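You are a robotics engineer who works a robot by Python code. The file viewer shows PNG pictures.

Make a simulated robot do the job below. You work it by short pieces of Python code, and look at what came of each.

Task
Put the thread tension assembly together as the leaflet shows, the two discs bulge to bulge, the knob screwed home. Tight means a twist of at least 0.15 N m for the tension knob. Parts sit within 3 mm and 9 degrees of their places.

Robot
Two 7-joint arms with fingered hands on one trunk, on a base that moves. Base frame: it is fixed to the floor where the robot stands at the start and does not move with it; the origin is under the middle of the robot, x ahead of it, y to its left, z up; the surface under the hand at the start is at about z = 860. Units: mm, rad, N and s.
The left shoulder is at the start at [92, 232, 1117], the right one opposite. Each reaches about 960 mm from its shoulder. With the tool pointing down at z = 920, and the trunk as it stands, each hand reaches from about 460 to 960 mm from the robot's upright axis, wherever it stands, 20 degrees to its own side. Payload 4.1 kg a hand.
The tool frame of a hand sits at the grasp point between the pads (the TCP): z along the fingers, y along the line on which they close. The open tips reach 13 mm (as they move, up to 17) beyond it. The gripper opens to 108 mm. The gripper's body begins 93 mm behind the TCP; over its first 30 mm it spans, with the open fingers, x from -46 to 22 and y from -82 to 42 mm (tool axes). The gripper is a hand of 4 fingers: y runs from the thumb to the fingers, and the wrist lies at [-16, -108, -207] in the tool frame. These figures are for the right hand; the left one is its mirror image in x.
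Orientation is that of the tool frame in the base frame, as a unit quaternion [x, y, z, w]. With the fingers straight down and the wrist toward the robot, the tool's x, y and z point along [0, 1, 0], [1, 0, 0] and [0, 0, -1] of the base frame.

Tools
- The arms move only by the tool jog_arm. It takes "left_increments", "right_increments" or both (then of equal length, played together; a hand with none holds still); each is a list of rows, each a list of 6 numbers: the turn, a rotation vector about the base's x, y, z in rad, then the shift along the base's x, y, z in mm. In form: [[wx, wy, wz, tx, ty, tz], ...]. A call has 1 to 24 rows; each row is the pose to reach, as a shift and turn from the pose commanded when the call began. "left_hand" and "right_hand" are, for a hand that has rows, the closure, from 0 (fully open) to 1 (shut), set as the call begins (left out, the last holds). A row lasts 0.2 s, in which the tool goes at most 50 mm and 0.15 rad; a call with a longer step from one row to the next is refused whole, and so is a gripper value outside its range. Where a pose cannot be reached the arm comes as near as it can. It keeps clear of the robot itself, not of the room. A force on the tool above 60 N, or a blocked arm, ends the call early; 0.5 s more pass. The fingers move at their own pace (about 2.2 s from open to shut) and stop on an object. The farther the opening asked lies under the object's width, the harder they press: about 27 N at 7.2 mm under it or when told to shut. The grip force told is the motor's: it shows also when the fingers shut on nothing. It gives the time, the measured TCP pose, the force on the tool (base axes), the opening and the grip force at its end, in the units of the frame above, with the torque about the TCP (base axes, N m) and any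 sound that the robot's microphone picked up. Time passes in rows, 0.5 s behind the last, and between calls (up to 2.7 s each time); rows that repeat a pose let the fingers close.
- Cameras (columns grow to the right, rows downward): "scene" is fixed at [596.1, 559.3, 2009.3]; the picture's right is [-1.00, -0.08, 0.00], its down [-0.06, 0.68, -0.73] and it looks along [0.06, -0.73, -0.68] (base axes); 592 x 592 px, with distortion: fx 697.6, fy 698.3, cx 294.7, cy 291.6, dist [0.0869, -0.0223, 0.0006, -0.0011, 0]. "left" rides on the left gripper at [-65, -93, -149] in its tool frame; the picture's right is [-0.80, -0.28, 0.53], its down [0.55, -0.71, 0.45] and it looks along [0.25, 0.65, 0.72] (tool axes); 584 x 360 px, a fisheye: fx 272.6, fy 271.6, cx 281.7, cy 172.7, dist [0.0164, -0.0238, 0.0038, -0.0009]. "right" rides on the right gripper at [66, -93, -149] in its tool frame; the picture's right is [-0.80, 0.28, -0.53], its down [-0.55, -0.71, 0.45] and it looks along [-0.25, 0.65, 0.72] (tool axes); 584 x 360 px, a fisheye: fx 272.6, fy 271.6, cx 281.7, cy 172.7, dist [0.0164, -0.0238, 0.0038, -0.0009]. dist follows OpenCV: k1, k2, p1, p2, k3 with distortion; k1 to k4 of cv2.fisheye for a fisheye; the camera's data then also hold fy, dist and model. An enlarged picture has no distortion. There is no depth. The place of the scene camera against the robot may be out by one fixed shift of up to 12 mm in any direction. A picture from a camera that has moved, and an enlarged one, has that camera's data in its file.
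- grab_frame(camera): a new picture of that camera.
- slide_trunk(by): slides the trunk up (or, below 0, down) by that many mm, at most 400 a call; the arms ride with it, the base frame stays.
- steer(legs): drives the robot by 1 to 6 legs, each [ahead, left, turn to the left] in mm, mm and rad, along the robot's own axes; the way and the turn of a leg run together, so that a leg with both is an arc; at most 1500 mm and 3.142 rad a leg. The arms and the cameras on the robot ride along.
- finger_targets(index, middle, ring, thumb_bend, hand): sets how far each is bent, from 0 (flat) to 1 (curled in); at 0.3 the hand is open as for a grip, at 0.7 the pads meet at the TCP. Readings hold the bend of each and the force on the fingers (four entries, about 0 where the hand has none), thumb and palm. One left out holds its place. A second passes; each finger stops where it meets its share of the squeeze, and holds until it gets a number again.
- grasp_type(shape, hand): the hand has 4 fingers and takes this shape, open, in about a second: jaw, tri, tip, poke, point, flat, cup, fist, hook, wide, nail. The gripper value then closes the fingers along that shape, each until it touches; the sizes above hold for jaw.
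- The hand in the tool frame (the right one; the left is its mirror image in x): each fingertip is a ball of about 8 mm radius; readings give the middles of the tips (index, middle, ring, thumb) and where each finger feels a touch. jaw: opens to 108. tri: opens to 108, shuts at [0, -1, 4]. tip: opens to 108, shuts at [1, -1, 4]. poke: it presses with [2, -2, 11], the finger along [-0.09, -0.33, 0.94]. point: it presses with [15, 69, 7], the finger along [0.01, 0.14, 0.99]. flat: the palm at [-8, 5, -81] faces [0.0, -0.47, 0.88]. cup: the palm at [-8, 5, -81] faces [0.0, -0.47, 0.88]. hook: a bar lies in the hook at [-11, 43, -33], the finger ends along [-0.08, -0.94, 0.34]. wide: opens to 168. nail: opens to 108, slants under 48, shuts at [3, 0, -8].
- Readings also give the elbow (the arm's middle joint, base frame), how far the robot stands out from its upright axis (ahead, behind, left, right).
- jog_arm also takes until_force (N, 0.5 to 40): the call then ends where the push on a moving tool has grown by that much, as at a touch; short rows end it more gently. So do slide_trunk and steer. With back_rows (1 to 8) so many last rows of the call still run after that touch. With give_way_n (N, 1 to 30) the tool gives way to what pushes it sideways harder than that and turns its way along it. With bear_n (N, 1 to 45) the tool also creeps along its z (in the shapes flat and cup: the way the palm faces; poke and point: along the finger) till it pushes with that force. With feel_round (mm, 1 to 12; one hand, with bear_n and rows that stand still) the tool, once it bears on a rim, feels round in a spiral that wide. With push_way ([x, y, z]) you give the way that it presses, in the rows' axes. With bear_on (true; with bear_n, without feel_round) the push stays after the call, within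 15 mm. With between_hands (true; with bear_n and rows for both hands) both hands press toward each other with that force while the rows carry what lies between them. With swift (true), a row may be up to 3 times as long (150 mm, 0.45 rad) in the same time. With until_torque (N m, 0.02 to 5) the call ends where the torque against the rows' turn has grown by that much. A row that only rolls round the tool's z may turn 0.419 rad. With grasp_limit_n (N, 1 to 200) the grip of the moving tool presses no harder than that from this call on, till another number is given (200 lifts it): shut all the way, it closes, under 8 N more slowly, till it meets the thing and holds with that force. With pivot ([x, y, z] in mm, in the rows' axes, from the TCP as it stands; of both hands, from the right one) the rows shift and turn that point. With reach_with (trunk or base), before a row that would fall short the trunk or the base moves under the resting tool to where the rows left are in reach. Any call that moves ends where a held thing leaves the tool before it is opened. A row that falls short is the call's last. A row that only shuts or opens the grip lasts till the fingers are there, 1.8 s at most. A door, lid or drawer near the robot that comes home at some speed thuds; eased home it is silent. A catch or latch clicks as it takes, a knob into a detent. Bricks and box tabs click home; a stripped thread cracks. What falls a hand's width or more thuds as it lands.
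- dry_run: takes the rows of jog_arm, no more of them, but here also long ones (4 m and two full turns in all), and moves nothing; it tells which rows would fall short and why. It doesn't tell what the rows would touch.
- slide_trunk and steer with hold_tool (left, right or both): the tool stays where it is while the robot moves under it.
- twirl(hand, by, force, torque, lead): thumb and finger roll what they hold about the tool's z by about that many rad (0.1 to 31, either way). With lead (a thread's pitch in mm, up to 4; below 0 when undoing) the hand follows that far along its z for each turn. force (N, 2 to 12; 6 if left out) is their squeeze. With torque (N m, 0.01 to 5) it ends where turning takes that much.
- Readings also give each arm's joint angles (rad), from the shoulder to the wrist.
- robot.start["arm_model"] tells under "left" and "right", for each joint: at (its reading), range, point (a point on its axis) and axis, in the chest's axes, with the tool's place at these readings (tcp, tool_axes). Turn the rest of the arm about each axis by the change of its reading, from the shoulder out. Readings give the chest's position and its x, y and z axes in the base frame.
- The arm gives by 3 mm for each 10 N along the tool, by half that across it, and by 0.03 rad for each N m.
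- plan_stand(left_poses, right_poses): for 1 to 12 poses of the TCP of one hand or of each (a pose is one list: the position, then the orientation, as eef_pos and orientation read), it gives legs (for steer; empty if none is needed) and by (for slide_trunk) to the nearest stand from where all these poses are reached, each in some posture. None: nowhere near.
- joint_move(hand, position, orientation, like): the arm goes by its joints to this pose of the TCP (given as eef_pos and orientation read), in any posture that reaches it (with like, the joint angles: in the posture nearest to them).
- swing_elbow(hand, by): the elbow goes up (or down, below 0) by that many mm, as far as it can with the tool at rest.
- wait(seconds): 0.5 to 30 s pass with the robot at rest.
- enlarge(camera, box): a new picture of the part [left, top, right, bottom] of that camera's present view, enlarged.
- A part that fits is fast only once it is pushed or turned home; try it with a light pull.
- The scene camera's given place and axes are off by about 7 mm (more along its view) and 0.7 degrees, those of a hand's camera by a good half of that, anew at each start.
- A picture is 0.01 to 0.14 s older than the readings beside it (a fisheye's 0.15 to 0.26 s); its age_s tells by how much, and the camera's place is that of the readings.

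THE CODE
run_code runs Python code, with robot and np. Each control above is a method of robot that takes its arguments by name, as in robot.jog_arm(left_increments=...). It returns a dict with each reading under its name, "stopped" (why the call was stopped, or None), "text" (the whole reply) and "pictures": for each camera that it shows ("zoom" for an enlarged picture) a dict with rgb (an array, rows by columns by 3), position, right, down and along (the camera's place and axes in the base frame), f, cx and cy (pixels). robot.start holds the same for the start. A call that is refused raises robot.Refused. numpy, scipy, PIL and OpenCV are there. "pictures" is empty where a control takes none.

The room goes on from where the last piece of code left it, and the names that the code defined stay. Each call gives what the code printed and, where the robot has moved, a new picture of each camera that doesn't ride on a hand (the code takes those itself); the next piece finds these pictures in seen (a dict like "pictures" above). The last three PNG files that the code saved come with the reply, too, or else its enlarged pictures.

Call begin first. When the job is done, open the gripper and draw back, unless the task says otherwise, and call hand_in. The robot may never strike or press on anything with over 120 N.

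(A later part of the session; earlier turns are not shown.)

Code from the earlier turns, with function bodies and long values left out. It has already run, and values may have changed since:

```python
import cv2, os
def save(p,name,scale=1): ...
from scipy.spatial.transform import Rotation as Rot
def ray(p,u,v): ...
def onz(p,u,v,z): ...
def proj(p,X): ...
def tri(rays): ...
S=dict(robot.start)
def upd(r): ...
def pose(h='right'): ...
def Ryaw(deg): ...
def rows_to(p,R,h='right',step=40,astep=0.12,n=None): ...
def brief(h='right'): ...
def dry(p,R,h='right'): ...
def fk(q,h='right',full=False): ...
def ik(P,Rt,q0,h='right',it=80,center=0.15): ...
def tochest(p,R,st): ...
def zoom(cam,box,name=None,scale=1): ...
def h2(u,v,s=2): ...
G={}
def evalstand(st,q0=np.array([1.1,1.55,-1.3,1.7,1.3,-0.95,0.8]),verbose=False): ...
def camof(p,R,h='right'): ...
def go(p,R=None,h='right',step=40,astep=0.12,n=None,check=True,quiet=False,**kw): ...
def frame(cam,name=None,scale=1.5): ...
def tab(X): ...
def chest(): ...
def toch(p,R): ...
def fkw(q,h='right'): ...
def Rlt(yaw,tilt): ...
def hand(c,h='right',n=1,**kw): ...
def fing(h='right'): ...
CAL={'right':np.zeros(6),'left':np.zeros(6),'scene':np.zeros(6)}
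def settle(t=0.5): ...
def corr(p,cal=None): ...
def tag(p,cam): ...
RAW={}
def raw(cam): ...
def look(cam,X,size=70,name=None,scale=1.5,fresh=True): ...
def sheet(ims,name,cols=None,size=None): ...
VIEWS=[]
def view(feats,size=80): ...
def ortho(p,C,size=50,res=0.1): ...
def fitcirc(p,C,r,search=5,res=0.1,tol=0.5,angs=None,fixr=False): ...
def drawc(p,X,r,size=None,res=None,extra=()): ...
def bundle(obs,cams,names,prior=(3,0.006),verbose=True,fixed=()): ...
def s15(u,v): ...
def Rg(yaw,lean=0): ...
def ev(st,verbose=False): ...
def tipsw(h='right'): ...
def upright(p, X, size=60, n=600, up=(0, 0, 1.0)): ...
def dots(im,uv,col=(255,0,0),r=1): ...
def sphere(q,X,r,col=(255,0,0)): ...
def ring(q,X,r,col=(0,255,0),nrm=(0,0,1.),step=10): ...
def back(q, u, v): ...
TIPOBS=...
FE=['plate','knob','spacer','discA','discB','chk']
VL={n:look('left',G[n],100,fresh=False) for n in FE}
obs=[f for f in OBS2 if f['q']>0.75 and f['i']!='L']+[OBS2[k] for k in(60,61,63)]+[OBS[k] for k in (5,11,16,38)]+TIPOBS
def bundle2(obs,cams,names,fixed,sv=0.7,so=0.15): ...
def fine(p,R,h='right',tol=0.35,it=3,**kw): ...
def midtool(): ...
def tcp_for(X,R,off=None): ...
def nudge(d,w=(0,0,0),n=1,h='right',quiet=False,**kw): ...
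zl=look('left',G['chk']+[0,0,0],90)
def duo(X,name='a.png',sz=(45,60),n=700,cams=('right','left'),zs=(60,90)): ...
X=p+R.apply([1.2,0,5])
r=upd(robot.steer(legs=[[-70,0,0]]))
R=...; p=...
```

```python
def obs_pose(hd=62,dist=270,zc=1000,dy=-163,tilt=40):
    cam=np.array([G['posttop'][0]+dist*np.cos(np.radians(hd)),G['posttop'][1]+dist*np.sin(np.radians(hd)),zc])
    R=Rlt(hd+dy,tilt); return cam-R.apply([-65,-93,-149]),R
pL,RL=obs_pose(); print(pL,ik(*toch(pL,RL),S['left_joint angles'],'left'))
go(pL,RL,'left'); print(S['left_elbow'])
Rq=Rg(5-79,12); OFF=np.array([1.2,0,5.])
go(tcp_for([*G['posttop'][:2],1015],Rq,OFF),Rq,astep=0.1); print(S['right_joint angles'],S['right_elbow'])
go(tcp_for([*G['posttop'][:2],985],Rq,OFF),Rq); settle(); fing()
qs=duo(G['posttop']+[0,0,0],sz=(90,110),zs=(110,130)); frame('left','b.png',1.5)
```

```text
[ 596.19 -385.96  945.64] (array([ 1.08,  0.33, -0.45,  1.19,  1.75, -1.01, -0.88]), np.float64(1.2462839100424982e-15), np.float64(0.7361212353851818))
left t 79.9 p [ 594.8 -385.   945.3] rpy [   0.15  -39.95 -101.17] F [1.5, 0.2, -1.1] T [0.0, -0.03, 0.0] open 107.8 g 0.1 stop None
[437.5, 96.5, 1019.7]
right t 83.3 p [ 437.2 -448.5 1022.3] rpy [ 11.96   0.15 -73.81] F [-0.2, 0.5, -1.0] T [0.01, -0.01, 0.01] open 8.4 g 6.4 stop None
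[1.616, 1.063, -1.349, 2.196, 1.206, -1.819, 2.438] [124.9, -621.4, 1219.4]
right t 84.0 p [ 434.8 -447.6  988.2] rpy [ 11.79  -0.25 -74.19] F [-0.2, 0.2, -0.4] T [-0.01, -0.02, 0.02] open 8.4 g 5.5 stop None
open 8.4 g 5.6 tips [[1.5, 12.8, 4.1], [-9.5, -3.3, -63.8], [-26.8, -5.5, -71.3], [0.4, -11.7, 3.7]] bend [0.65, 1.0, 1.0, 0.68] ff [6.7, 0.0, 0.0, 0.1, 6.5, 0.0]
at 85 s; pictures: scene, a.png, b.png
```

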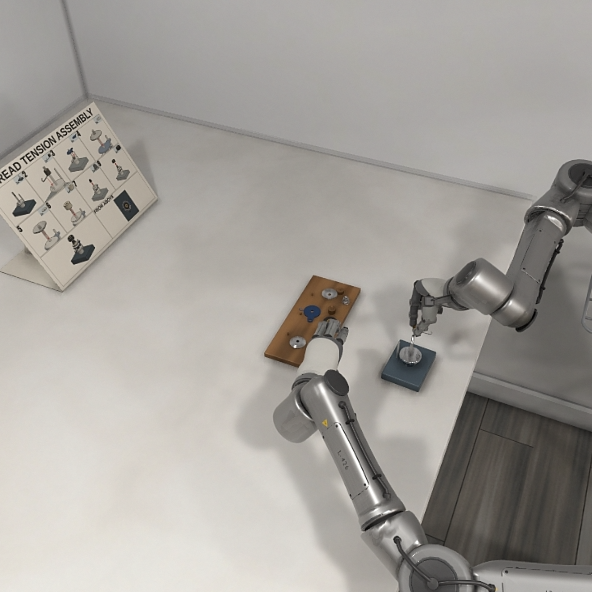

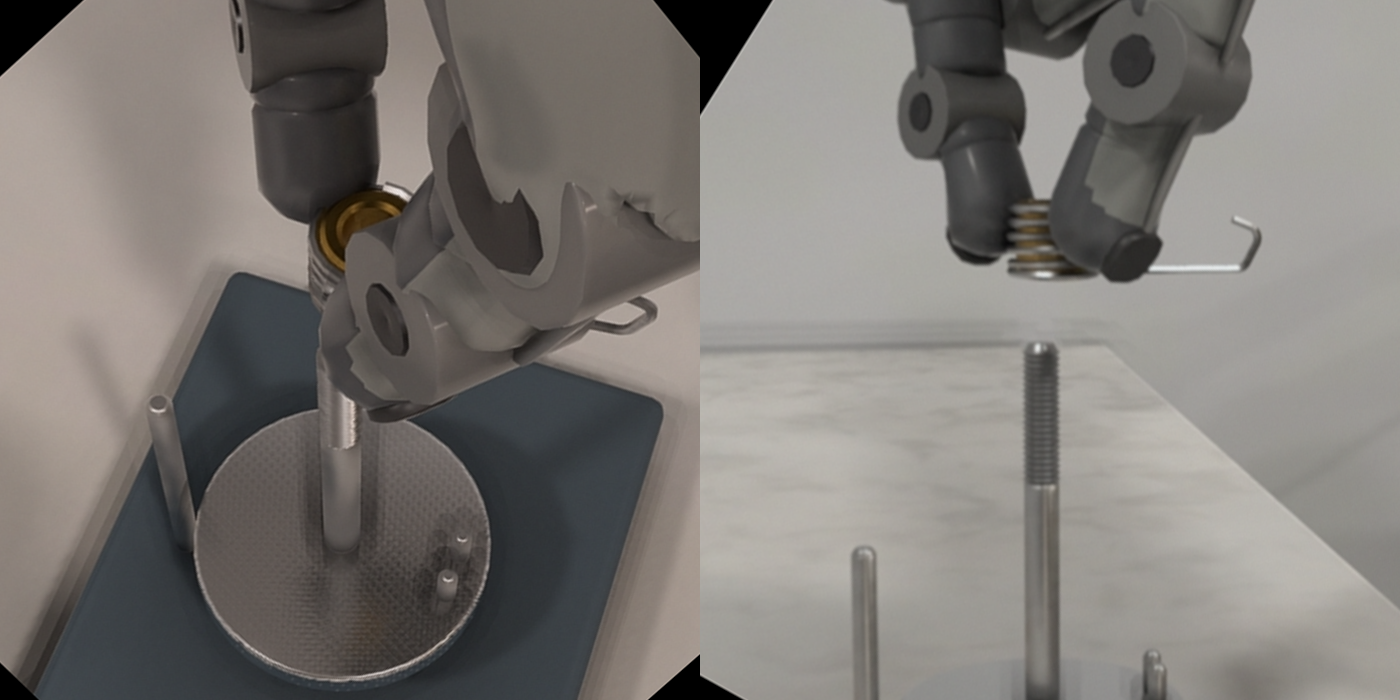

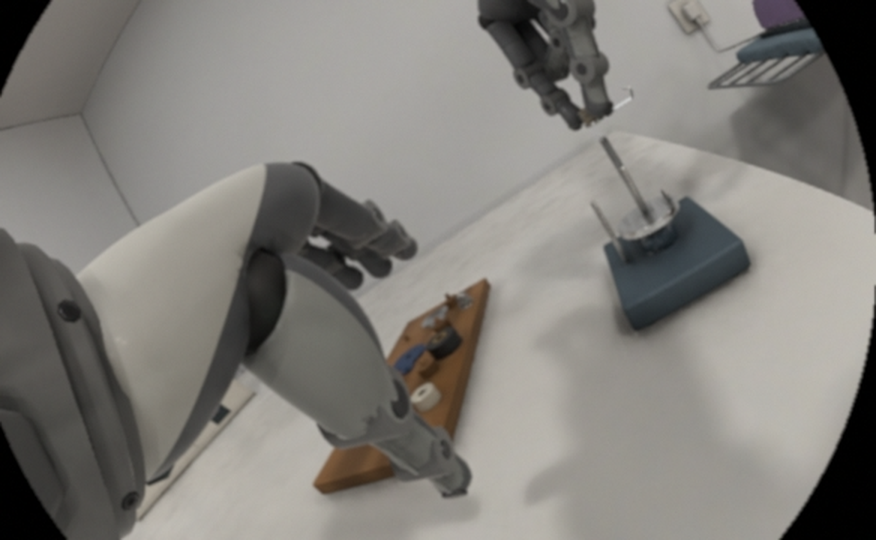

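```python
def grid(im,step=50):
    im=np.ascontiguousarray(im).copy(); n=im.shape[0]
    for k in range(0,n,step):
        for j in range(0,n,step): cv2.drawMarker(im,(k,j),(0,255,255),cv2.MARKER_CROSS,5)
    return im
p,R=pose(); Xs_=p+R.apply([1.2,0,1.5])
zr1=look('right',Xs_,60); zr2=look('right',G['posttop']-[0,0,57],85,fresh=False)
zl1=look('left',G['posttop']+[0,0,8],75); zl2=look('left',G['posttop']-[0,0,50],80,fresh=False)
ff=fitcirc(zr2,G['posttop']-[0,0,57],23,search=3,tol=0.8); print(ff['X'],ff['r'],ff['q'])
qa=upright(zr1,Xs_,25,800); qb=upright(zr2,G['posttop']-[0,0,50],80,800); ring(qb,ff['X'],ff['r'])
qc=upright(zl1,G['posttop']+[-8,5,8],60,800); qd=upright(zl2,G['posttop']-[0,0,50],70,800)
sheet([qa,qb,qc,qd],'a.png',2,800)
```

```text
[ 438.75 -446.95  904.  ] 22.99569344045278 0.4444444444444444
at 85 s; pictures: a.png
```

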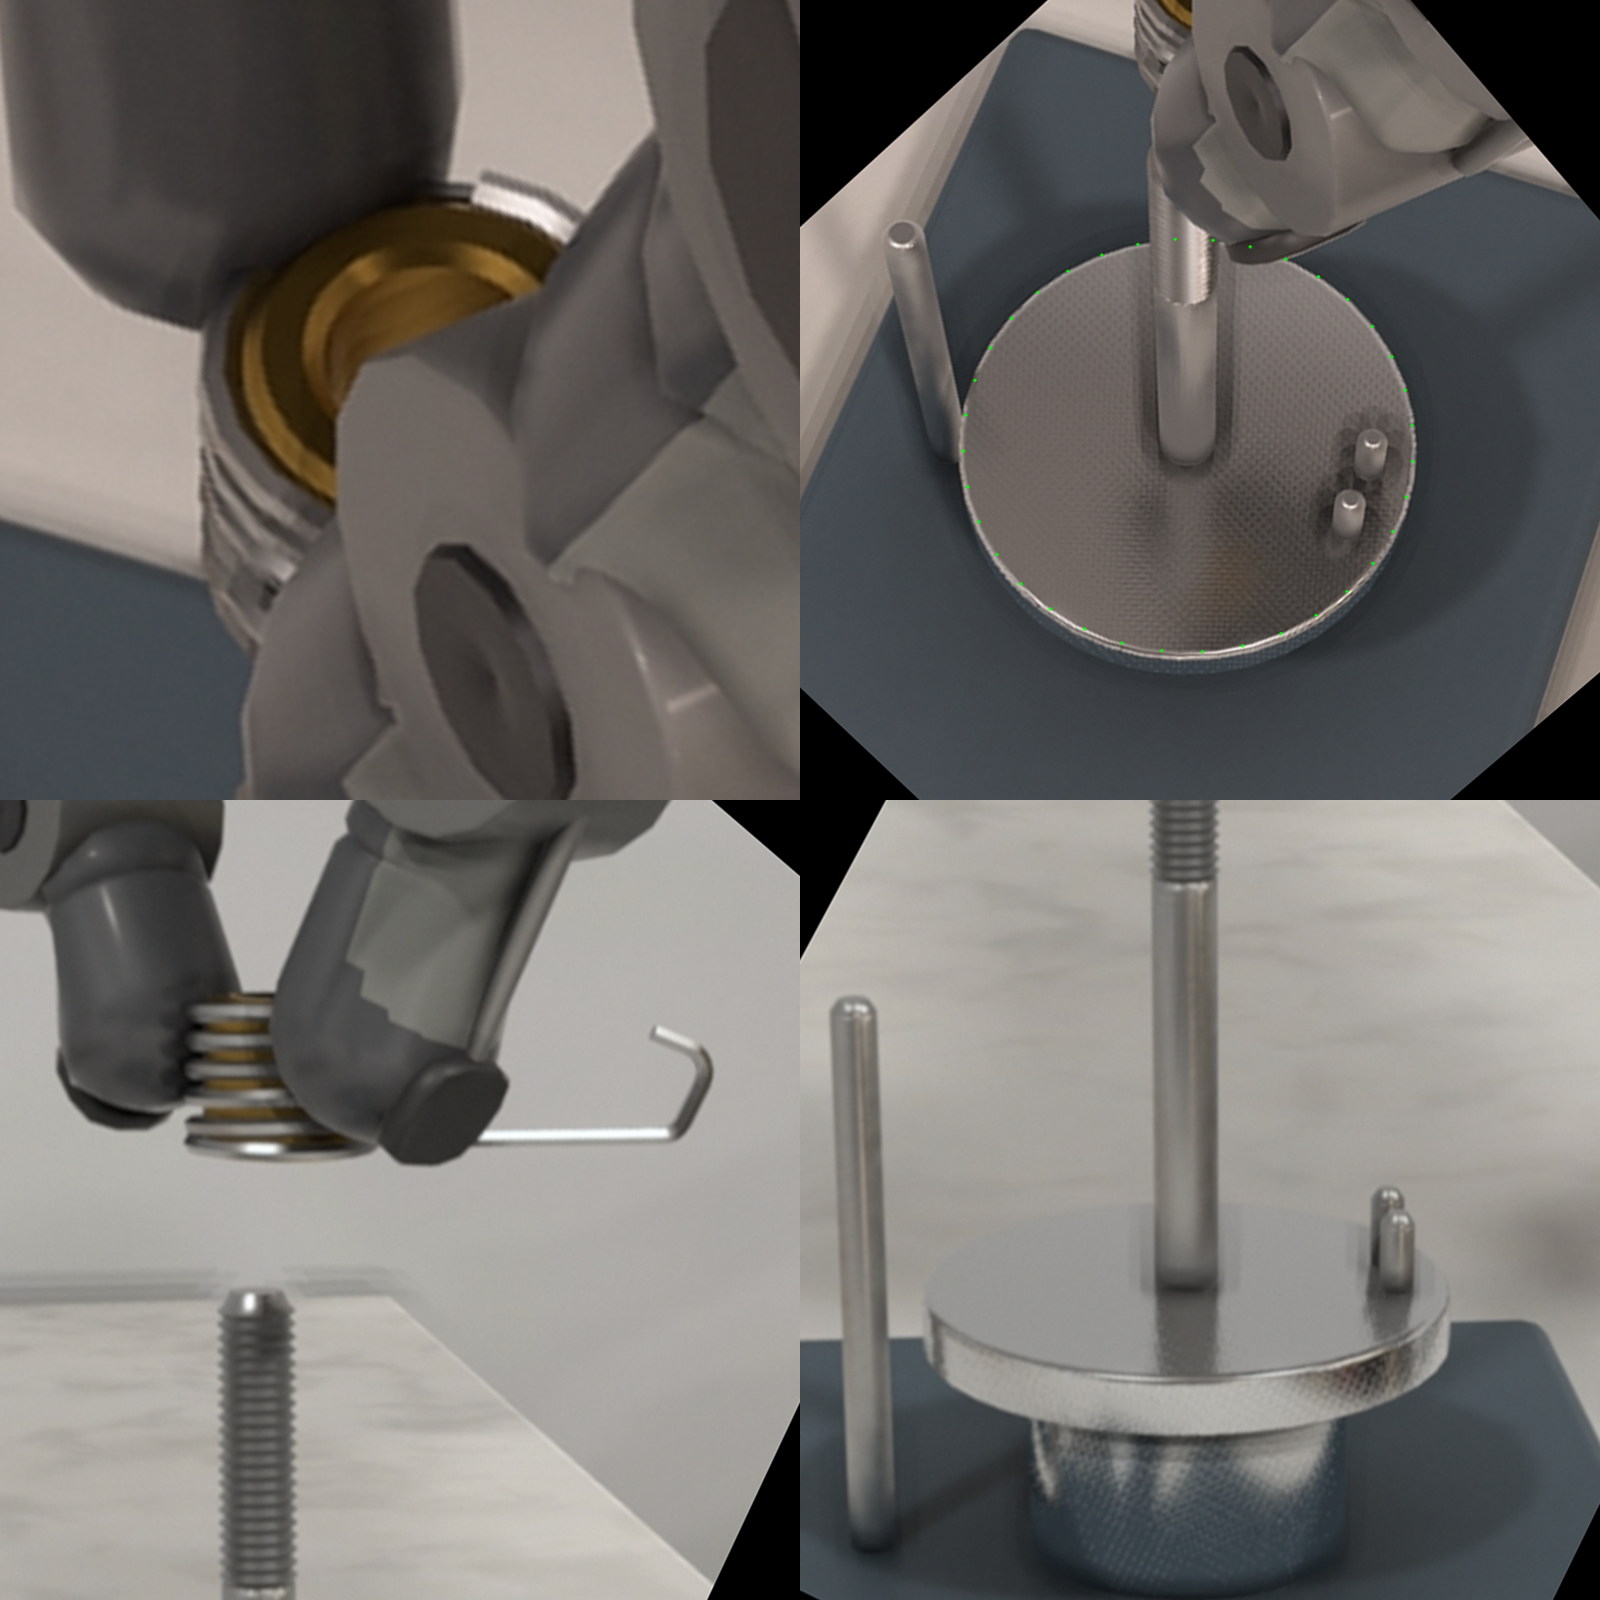

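```python
M={}
for n,a,b in (('guide',(104,236),(53,199)),('pn',(550,497),(598,413)),('pf',(572,438),(588,390)),('base',(387,440),(386,478)),('thr',(385,277),(385,78))):
    M[n],res=tri([ray(qb,*a),ray(qd,*b)]); print(n,M[n],round(res[0],2))
M['st'],res=tri([ray(qa,433,352),ray(qc,280,198)]); print('spring top',M['st'],res[0])
M['bend'],res=tri([ray(qs[0],620,331),ray(qc,676,335)]); print('bend',M['bend'],res[0])
def onvert(q,u,v,X):
    # point of the ray nearest to the vertical line through X
    o,d=ray(q,u,v); t=((np.array(X[:2])-o[:2])@d[:2])/(d[:2]@d[:2]); return o+t*d
print('posttop',onvert(qc,256,493,M['base']),'postbase',onvert(qd,386,478,M['base']),'sp top',onvert(qc,280,198,M['st']),'sp bot',onvert(qc,280,348,M['st']))
def hd(d): return np.degrees(np.arctan2(d[1],d[0])).round(1),np.hypot(d[0],d[1]).round(2),d[2].round(2)
for n in('guide','pn','pf','thr'): print(n,hd(M[n]-M['base']))
print('arm',hd(M['bend']-M['st'])); print('off',M['st']-M['base'])
p,R=pose(); print('tool',R.inv().apply(M['st']-p))
```

```text
guide [ 465.06 -458.22  930.01] 0.17
pn [ 423.61 -436.85  910.82] 0.31
pf [ 420.89 -443.07  910.73] 0.32
base [ 439.13 -446.76  904.3 ] 0.32
thr [ 439.05 -447.22  939.92] 0.22
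spring top [ 435.   -451.09  983.8 ] 0.2662689881817755
bend [ 405.13 -441.91  972.79] 0.14610062853369538
posttop [ 439.58 -447.    962.13] postbase [ 439.41 -446.91  904.37] sp top [ 435.23 -451.21  983.87] sp bot [ 435.26 -451.23  972.46]
guide (np.float64(-23.8), np.float64(28.34), np.float64(25.71))
pn (np.float64(147.4), np.float64(18.42), np.float64(6.52))
pf (np.float64(168.5), np.float64(18.62), np.float64(6.43))
thr (np.float64(-100.7), np.float64(0.47), np.float64(35.62))
arm (np.float64(162.9), np.float64(31.25), np.float64(-11.01))
off [-4.13 -4.33 79.5 ]
tool [-1.46  3.33  3.89]
at 85 s; pictures: none, as the robot has not moved
```

```python
G['posttop']=np.array([439.2,-447,962.1])
nudge([4.2,4.0,-7],w=[0,0,np.radians(-5)],n=3); settle()
def four(Xp,sa=25,sc_=60):
    global qa,qb,qc,qd
    zr1=look('right',Xp,60); zr2=look('right',G['posttop']-[0,0,50],85,fresh=False)
    zl1=look('left',G['posttop']+[0,0,4],75); zl2=look('left',G['posttop']-[0,0,45],80,fresh=False)
    qa=upright(zr1,Xp,sa,800); qb=upright(zr2,G['posttop']-[0,0,50],80,800)
    qc=upright(zl1,G['posttop']+[0,0,4],sc_,800); qd=upright(zl2,G['posttop']-[0,0,45],70,800)
    sheet([qa,qb,qc,qd],'a.png',2,800)
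p,R=pose(); four(p+R.apply([-1.46,3.33,3.89]),sc_=75)
```

```text
right t 85.6 p [ 438.9 -443.9  980.3] rpy [ 11.86  -0.21 -79.06] F [-0.6, 0.1, 0.4] T [0.03, 0.0, 0.01] open 8.4 g 6.4 stop None
at 86 s; pictures: scene, a.png
```

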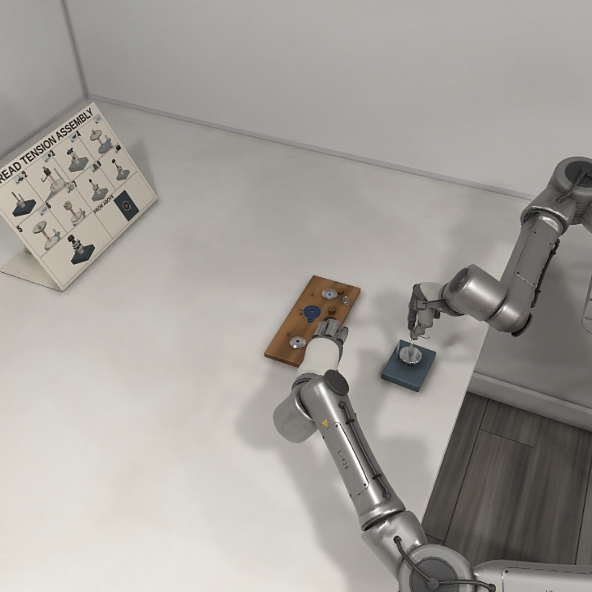

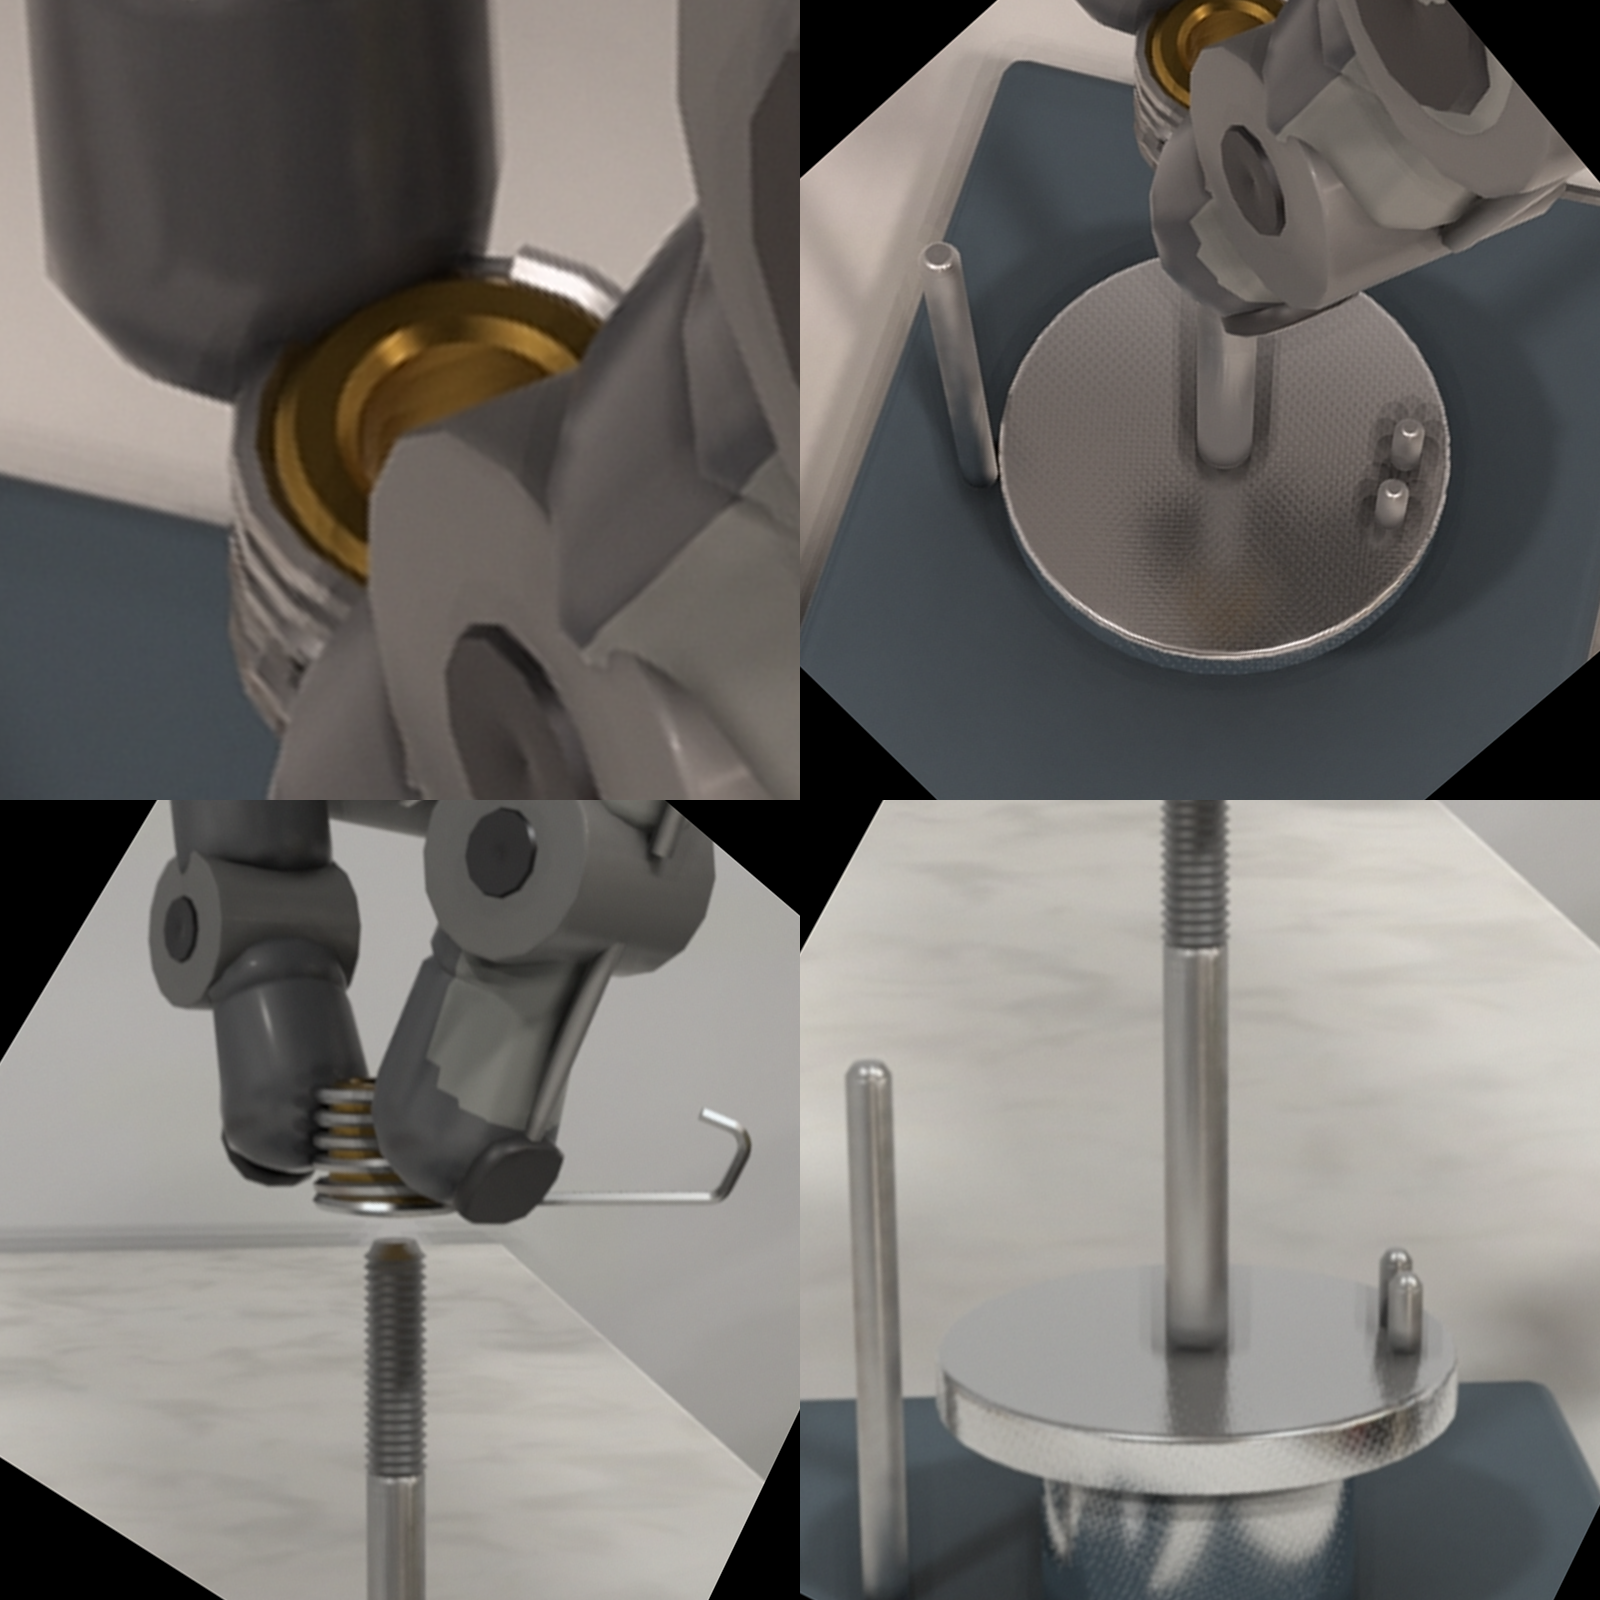

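```python
def intool(p):
    Ri=p['Rt'].inv(); return Ri.apply(p['position']-p['Pt']),Ri.apply(p['along']),Ri.apply(p['right'])
np.set_printoptions(precision=4)
for v in VIEWS[::2]: print(*intool(v['plate']))
print('prev',*intool(zr1)); print('now',*intool(qa['src'])); print('now',*intool(qb['src'])); print('raw',*intool(RAW['right']))
print(zr1['f'],zr1['cx'],zr1['cy'],qa['src']['f'],qa['src']['cx'],qa['src']['cy'])
np.set_printoptions(precision=2)
sheet([zr1,qa['src']],'a.png',2,584)
```

```text
[  67.2876  -94.4005 -148.0436] [-0.2491  0.651   0.7171] [-0.7969  0.2828 -0.5337]
[  66.5749  -93.5694 -145.9866] [-0.2489  0.6484  0.7194] [-0.7966  0.2855 -0.5329]
[  63.5579  -93.8073 -149.    ] [-0.2474  0.6498  0.7188] [-0.7987  0.2832 -0.5309]
[  67.5743  -92.5621 -147.6842] [-0.2473  0.65    0.7186] [-0.7992  0.2825 -0.5306]
[  66.2962  -93.6738 -149.2467] [-0.2469  0.6506  0.7181] [-0.7986  0.2834 -0.5311]
[  66.5999  -92.8265 -148.9731] [-0.2472  0.649   0.7194] [-0.7975  0.2854 -0.5315]
prev [  66.3642  -94.0664 -148.4796] [-0.2492  0.65    0.7179] [-0.7973  0.2832 -0.5332]
now [  63.9521  -94.4853 -147.2344] [-0.2487  0.6501  0.718 ] [-0.7988  0.2815 -0.5316]
now [  63.9521  -94.4853 -147.2344] [-0.2487  0.6501  0.718 ] [-0.7988  0.2815 -0.5316]
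raw [  63.9521  -94.4853 -147.2344] [-0.2487  0.6501  0.718 ] [-0.7988  0.2815 -0.5316]
1775.5 282.8 -48.2 1823.7 279.1 -35.4
at 86 s; pictures: a.png
```

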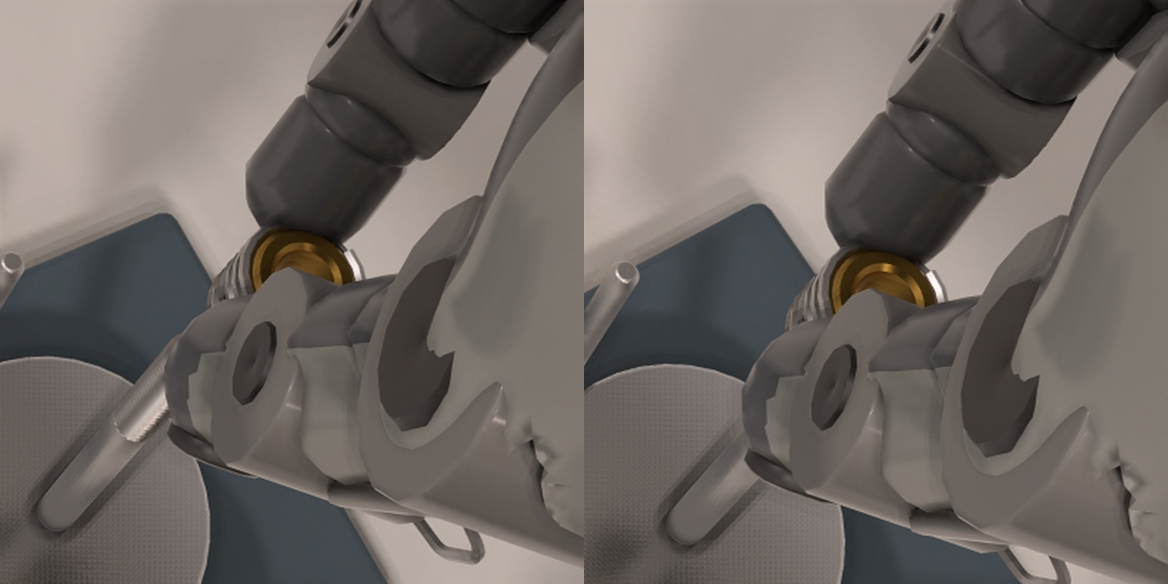

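```python
allp=[v['plate'] for v in VIEWS]+[zr1,qa['src']]
def axm(p): return np.stack([p['right'],p['down'],p['along']],1)
MP={'right':np.array([66,-93.3,-148.8]),'left':np.array([-65.3,-93.3,-148.8])}
print(np.mean([intool(p)[0] for p in allp],0),np.std([intool(p)[0] for p in allp],0))
MR={'right':Rot.concatenate([p['Rt'].inv()*Rot.from_matrix(axm(p)) for p in allp]).mean()}
lp=[qc['src'],zl1,VL['plate'],TIPOBS[2]['p'],zl]
MR['left']=Rot.concatenate([p['Rt'].inv()*Rot.from_matrix(axm(p)) for p in lp]).mean()
print([intool(p)[0] for p in lp])
def denoise(p):
    if p['cam']=='scene' or p.get('dn'): return p
    Ra=p['Rt']*MR[p['cam']]; Rb=Rot.from_matrix(axm(p)); Rm=Rot.concatenate([Ra,Rb]).mean()
    Rt=Rm*MR[p['cam']].inv(); m=Rm.as_matrix()
    p['pos0']=p['position']; p['position']=p['Pt']+Rt.apply(MP[p['cam']]); p['right'],p['down'],p['along']=m[:,0],m[:,1],m[:,2]; p['dn']=True
    return p
_tag=tag
def tag(p,cam): return denoise(_tag(p,cam))
for f in obs: denoise(f['p'])
for v in VIEWS:
    for p in v.values(): denoise(p)
cal,Xs=bundle2(obs,['right','left','scene'],FE+['ti0','tt0'],['ti0','tt0'],sv=0.4)
```

```text
[  66.1   -93.62 -147.96] [1.3  0.79 0.84]
[array([ -64.6 ,  -94.14, -148.01]), array([ -64.39,  -94.12, -148.11]), array([ -65.31,  -92.95, -149.72]), array([ -65.49,  -92.87, -149.97]), array([ -64.24,  -93.79, -148.07])]
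right [ 3.01 -5.9   0.48] [-0.32 -0.51  0.1 ]
left [-1.12  0.72 -2.43] [ 0.09 -0.54  0.05]
scene [10.92 -2.2  -0.39] [ 0.24 -0.43 -0.93]
plate [ 653.52 -593.11  876.56]
knob [ 610.76 -551.07  888.81]
spacer [ 635.99 -478.34  885.07]
discA [ 680.41 -494.47  879.66]
discB [ 615.  -652.3  876.1]
chk [ 658.61 -674.62  885.85]
ti0 [ 519.67 -417.26  987.52]
tt0 [ 494.71 -398.45  987.19]
0 [-0.28 -0.28  0.22] [-0.05  0.05 -0.  ]
1 [-0.42 -0.3  -0.43] [-0.07  0.04  0.01]
2 [ 0.05  0.45 -0.67] [-0.01 -0.   -0.08]
3 [-0.04 -0.34 -0.02] [-0.06  0.01  0.01]
4 [0.02 0.43 0.22] [ 0.1  -0.03 -0.03]
5 [ 0.2   0.12 -0.04] [ 0.06 -0.04  0.02]
6 [ 0.47 -0.1  -0.  ] [ 0.02 -0.1   0.07]
7 [ 0.09 -0.59  0.2 ] [-0.14 -0.03 -0.03]
8 [0.19 0.16 0.34] [ 0.   -0.04  0.1 ]
9 [-0.04  0.16 -0.45] [-0.01 -0.01  0.01]
10 [0.39 0.52 0.82] [ 0.11 -0.03  0.03]
11 [ 0.12 -0.4  -0.03] [-0.06 -0.01 -0.06]
res [('T', 'ti0', 0.16), ('T', 'tt0', 0.4), ('T', 'ti0', 0.46), ('T', 'tt0', 0.37), ('T', 'ti0', 0.57), ('T', 'tt0', 0.3)]
at 86 s; pictures: none, as the robot has not moved
```

```python
picks={'st':((qa,468,428),(qc,390,283)),'guide':((qb,139,258),(qd,69,264)),'pn':((qb,594,487),(qd,607,474)),'pf':((qb,611,427),(qd,596,452)),'base':((qb,425,440),(qd,397,541))}
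src={n:[(q['src'],back(q,u,v)) for q,u,v in l] for n,l in picks.items()}
ptop=(qc['src'],back(qc,395.5,441)); 
for q in(qa,qb,qc,qd): denoise(q['src'])
for c in cal: CAL[c]=cal[c]
G.update(Xs)
for n,l in src.items():
    M[n],res=tri([ray(corr(p),*uv) for p,uv in l]); print(n,M[n],round(res[0],2))
print('posttop',onvert(corr(ptop[0]),*ptop[1],M['base']))
for n in('guide','pn','pf'): print(n,hd(M[n]-M['base']))
print('off',M['st']-M['base']); p,R=pose(); print('tool',R.inv().apply(M['st']-p))
```

```text
st [ 439.19 -445.9   978.71] 0.68
guide [ 464.5  -456.98  931.72] 0.4
pn [ 423.46 -435.73  912.9 ] 0.28
pf [ 420.7  -442.05  912.67] 0.37
base [ 438.59 -446.31  905.83] 0.28
posttop [ 439.02 -446.54  963.96]
guide (np.float64(-22.4), np.float64(28.02), np.float64(25.89))
pn (np.float64(145.0), np.float64(18.46), np.float64(7.07))
pf (np.float64(166.6), np.float64(18.39), np.float64(6.84))
off [ 0.61  0.41 72.88]
tool [-0.53  2.01  2.03]
at 86 s; pictures: none, as the robot has not moved
```

```python
G['posttop']=np.array([438.8,-446.4,963.5])
nudge([-0.5,-0.3,0])
r=nudge([0,0,-12],n=12,until_force=2.5); settle(); print(S['right_mean force']); fing()
qs=duo(G['posttop'],sz=(50,60),zs=(60,75))
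```

```text
right t 86.5 p [ 437.6 -444.9  982.3] rpy [ 11.98  -0.12 -78.94] F [-0.4, -0.5, 0.4] T [-0.01, 0.02, -0.01] open 8.4 g 5.8 stop None
right t 89.2 p [ 438.6 -444.1  968.1] rpy [ 11.98  -0.12 -78.94] F [-0.5, 0.6, 0.0] T [-0.02, 0.0, 0.04] open 8.4 g 5.9 stop None
[0.23, 0.08, 0.22]
open 8.4 g 5.6 tips [[1.5, 12.8, 4.1], [-9.5, -3.3, -63.8], [-26.8, -5.5, -71.3], [0.4, -11.7, 3.7]] bend [0.65, 1.0, 1.0, 0.68] ff [6.8, 0.0, 0.1, 0.1, 6.5, 0.1]
at 90 s; pictures: scene, a.png
```

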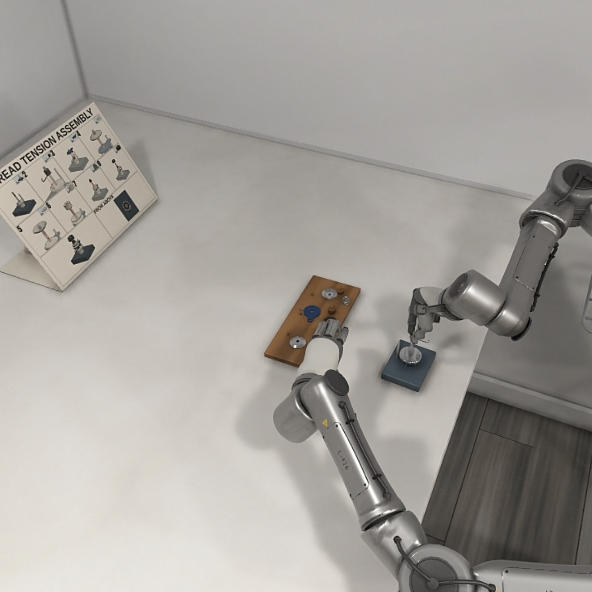

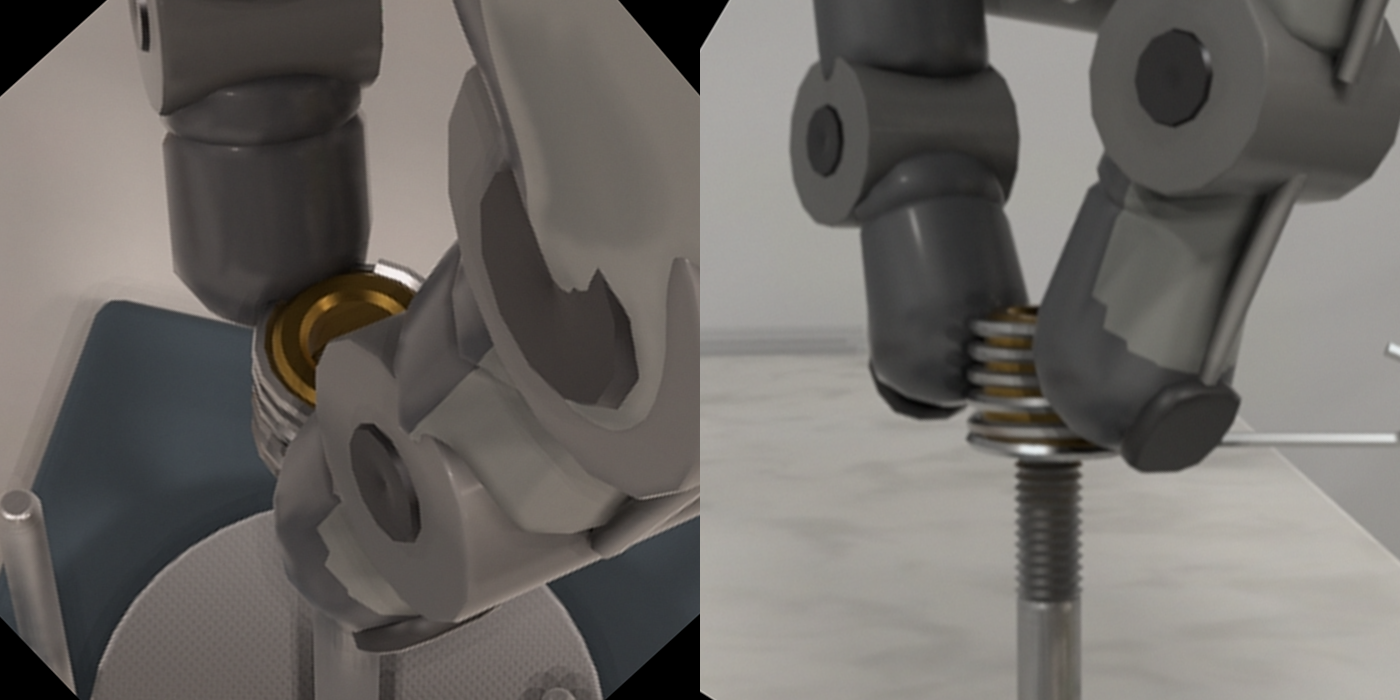

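```python
r=nudge([0,0,-39],n=13,until_force=4); settle(); print(S['right_mean force']); fing()
qs=duo(G['posttop']+[-10,4,-45],sz=(70,80),zs=(85,95),n=800)
```

```text
right t 92.7 p [ 438.2 -444.7  930.1] rpy [ 11.98  -0.12 -78.94] F [0.9, -0.3, 0.0] T [-0.01, -0.01, -0.04] open 8.2 g 6.0 stop None
[1.02, 0.17, 0.2]
open 8.2 g 6.3 tips [[1.5, 12.8, 4.1], [-9.5, -3.3, -63.8], [-26.8, -5.5, -71.3], [0.4, -11.7, 3.7]] bend [0.65, 1.0, 1.0, 0.68] ff [6.9, 0.0, 0.1, 0.0, 6.6, 0.0]
at 93 s; pictures: scene, a.png
```

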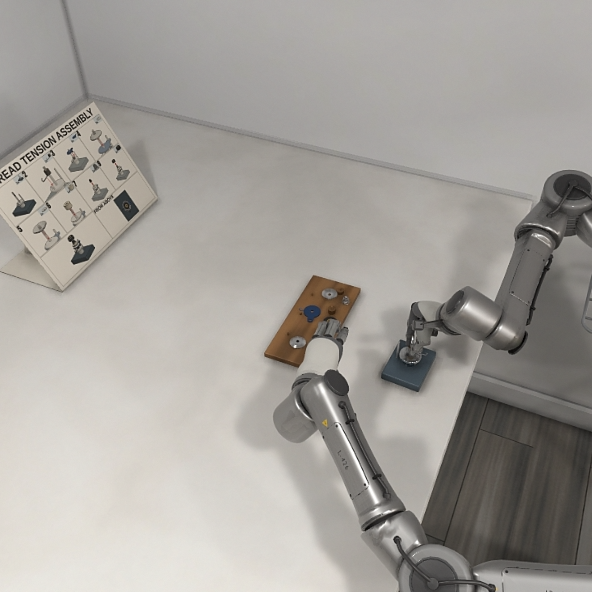

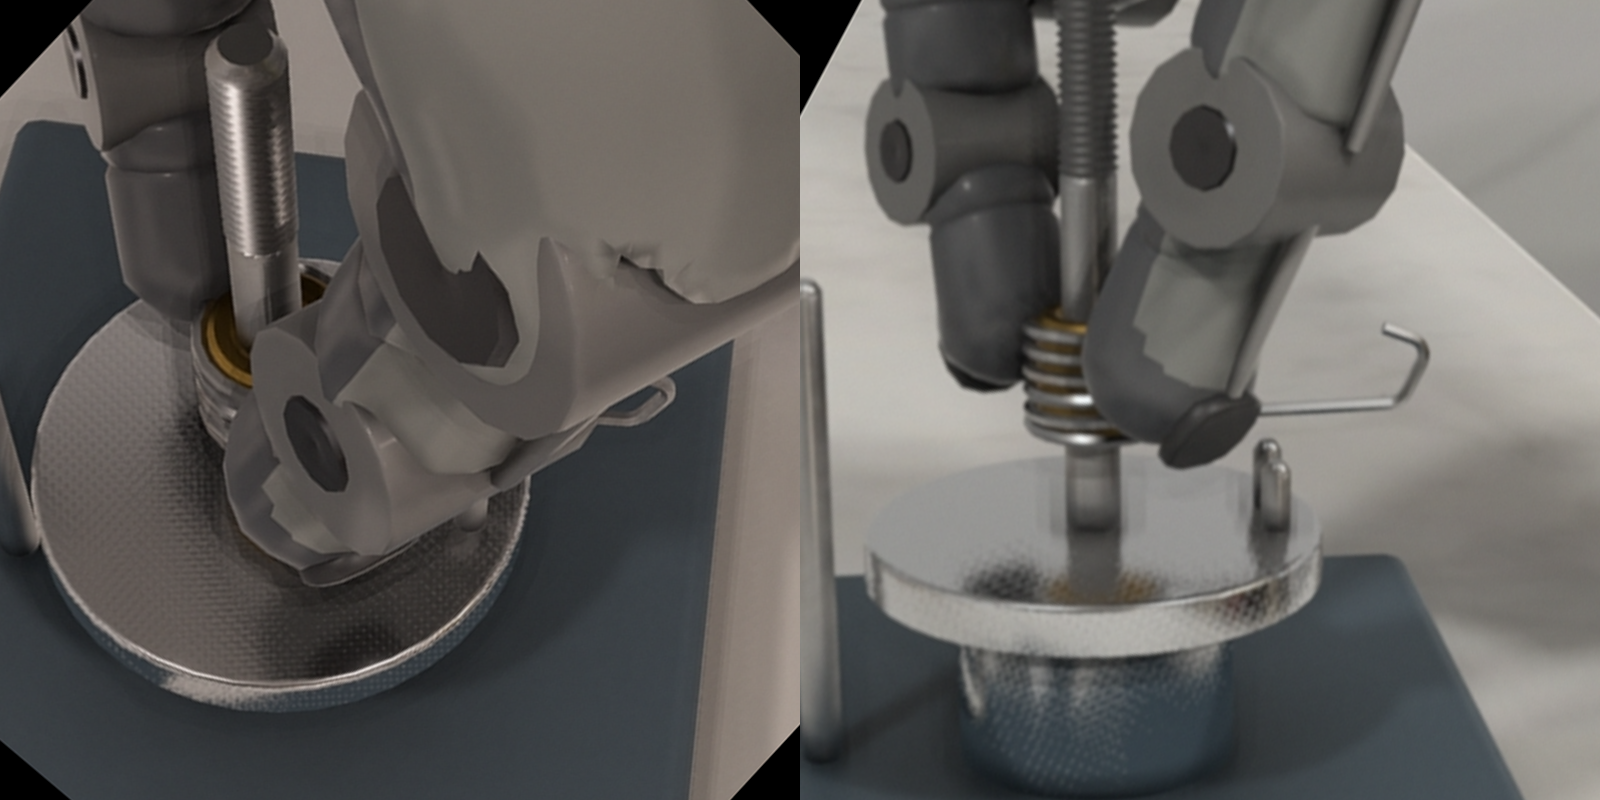

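```python
b,res=tri([ray(qs[0],637,421),ray(qs[1],597,403)]); print(b,res)
ff=fitcirc(qs[0]['src'],[438.7,-446.3,905.8],23,search=2,tol=0.6,angs=range(-40,120,3),fixr=True); print(ff['X'],ff['q'])
print('post top',onz(qs[0],245,45,963.5),'left base',onvert(qs[1],292,522,ff['X']))
print('arm',hd(b-ff['X']))
zs=look('scene',G['posttop']+[-10,4,-45],100); save(upright(zs,G['posttop']+[-10,4,-45],80,800),'a.png')
```

```text
[ 409.03 -436.17  916.75] [np.float64(0.18164667344300744), np.float64(0.1816466734428463)]
[ 438.9  -446.97  905.8 ] 0.5555555555555556
post top [ 439.01 -446.91  963.5 ] left base [ 438.74 -446.88  905.88]
arm (np.float64(160.1), np.float64(31.77), np.float64(10.95))
at 93 s; pictures: a.png
```

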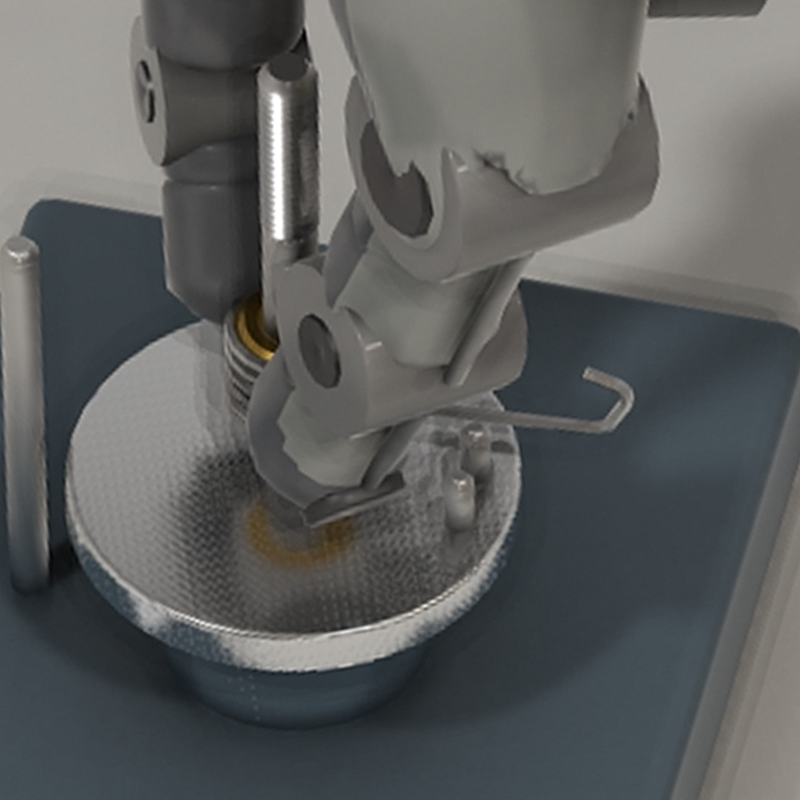

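```python
nudge([0.3,0,0],w=[0,0,np.radians(-3.5)],n=2)
r=nudge([0,0,-12],n=12,until_force=2.5); settle(); print(S['right_mean force']); fing()
X=G['posttop']+[-10,4,-50]
qs=duo(X,sz=(80,80),zs=(100,95),n=800,cams=('scene','left'))
```

```text
right t 94.1 p [ 437.7 -444.7  928.9] rpy [ 11.84  -0.06 -82.75] F [0.8, 0.3, 0.2] T [-0.01, 0.0, -0.01] open 8.3 g 3.0 stop None
right t 97.3 p [ 437.2 -444.7  918.8] rpy [ 11.83  -0.17 -82.76] F [1.9, -0.1, 0.4] T [-0.02, -0.02, 0.01] open 9.0 g 5.7 stop stopped in row 12 (right hand): the force on the tool changed by as much as was asked; the commanded pose now lies on the row's line, as far along as the tool got
[0.78, -0.79, 0.95]
open 9.0 g 6.2 tips [[0.5, 12.8, 3.7], [-8.8, -2.9, -63.0], [-26.3, -5.3, -71.1], [0.1, -12.0, 2.6]] bend [0.65, 1.0, 1.0, 0.67] ff [6.8, 0.1, 0.0, 0.0, 6.4, 0.0]
at 98 s; pictures: scene, a.png
```

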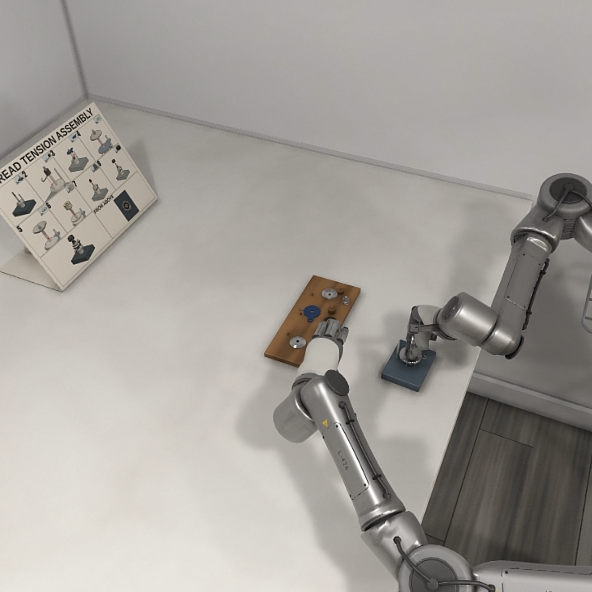

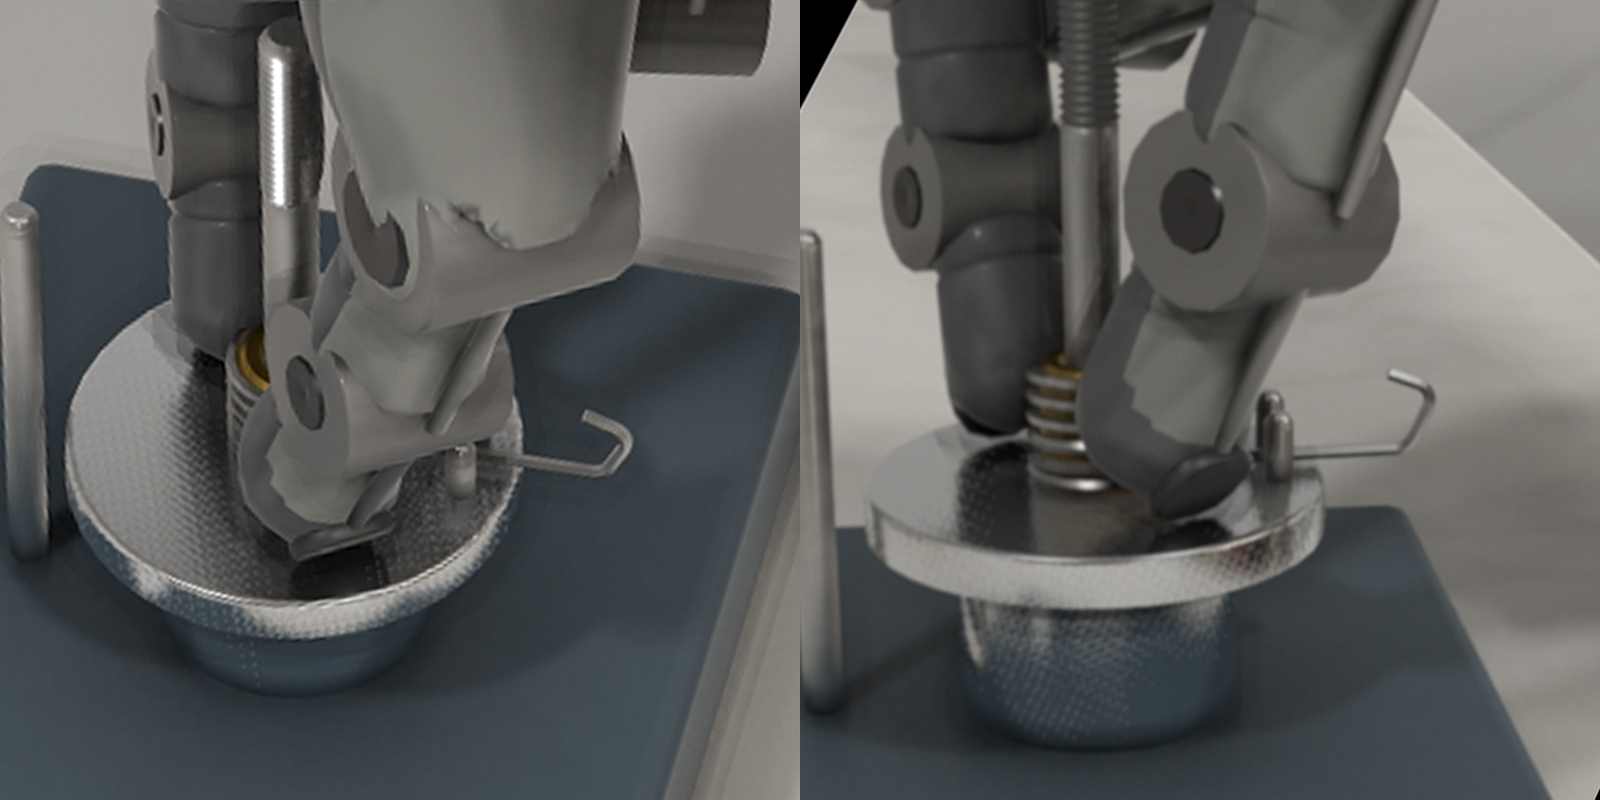

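```python
nudge([0,0,0.6]); hand(0.8,n=6); fing()
nudge([0,0,80],n=16,until_force=5); settle()
X=G['posttop']+[-8,3,-45]
qs=duo(X,sz=(85,85,85),zs=(100,100,100),n=660,cams=('scene','left','right'))
```

```text
right t 98.5 p [ 438.  -443.3  920.2] rpy [ 11.83  -0.17 -82.76] F [0.2, 0.1, 0.6] T [-0.01, -0.01, -0.04] open 9.0 g 6.4 stop None
open 20.2 g 0.1 tips [[-0.4, 19.0, 4.3], [-8.4, -5.8, -50.9], [-26.9, -7.2, -59.8], [-1.1, -18.4, 2.3]] bend [0.61, 0.93, 0.95, 0.63] ff [0.0, 0.0, 0.0, 0.0, 0.0, 0.0]
right t 104.3 p [ 438.6 -444.5  999.1] rpy [ 11.84  -0.08 -82.52] F [0.6, 0.2, -0.4] T [0.01, -0.02, 0.01] open 20.2 g 0.1 stop None
at 105 s; pictures: scene, a.png
```

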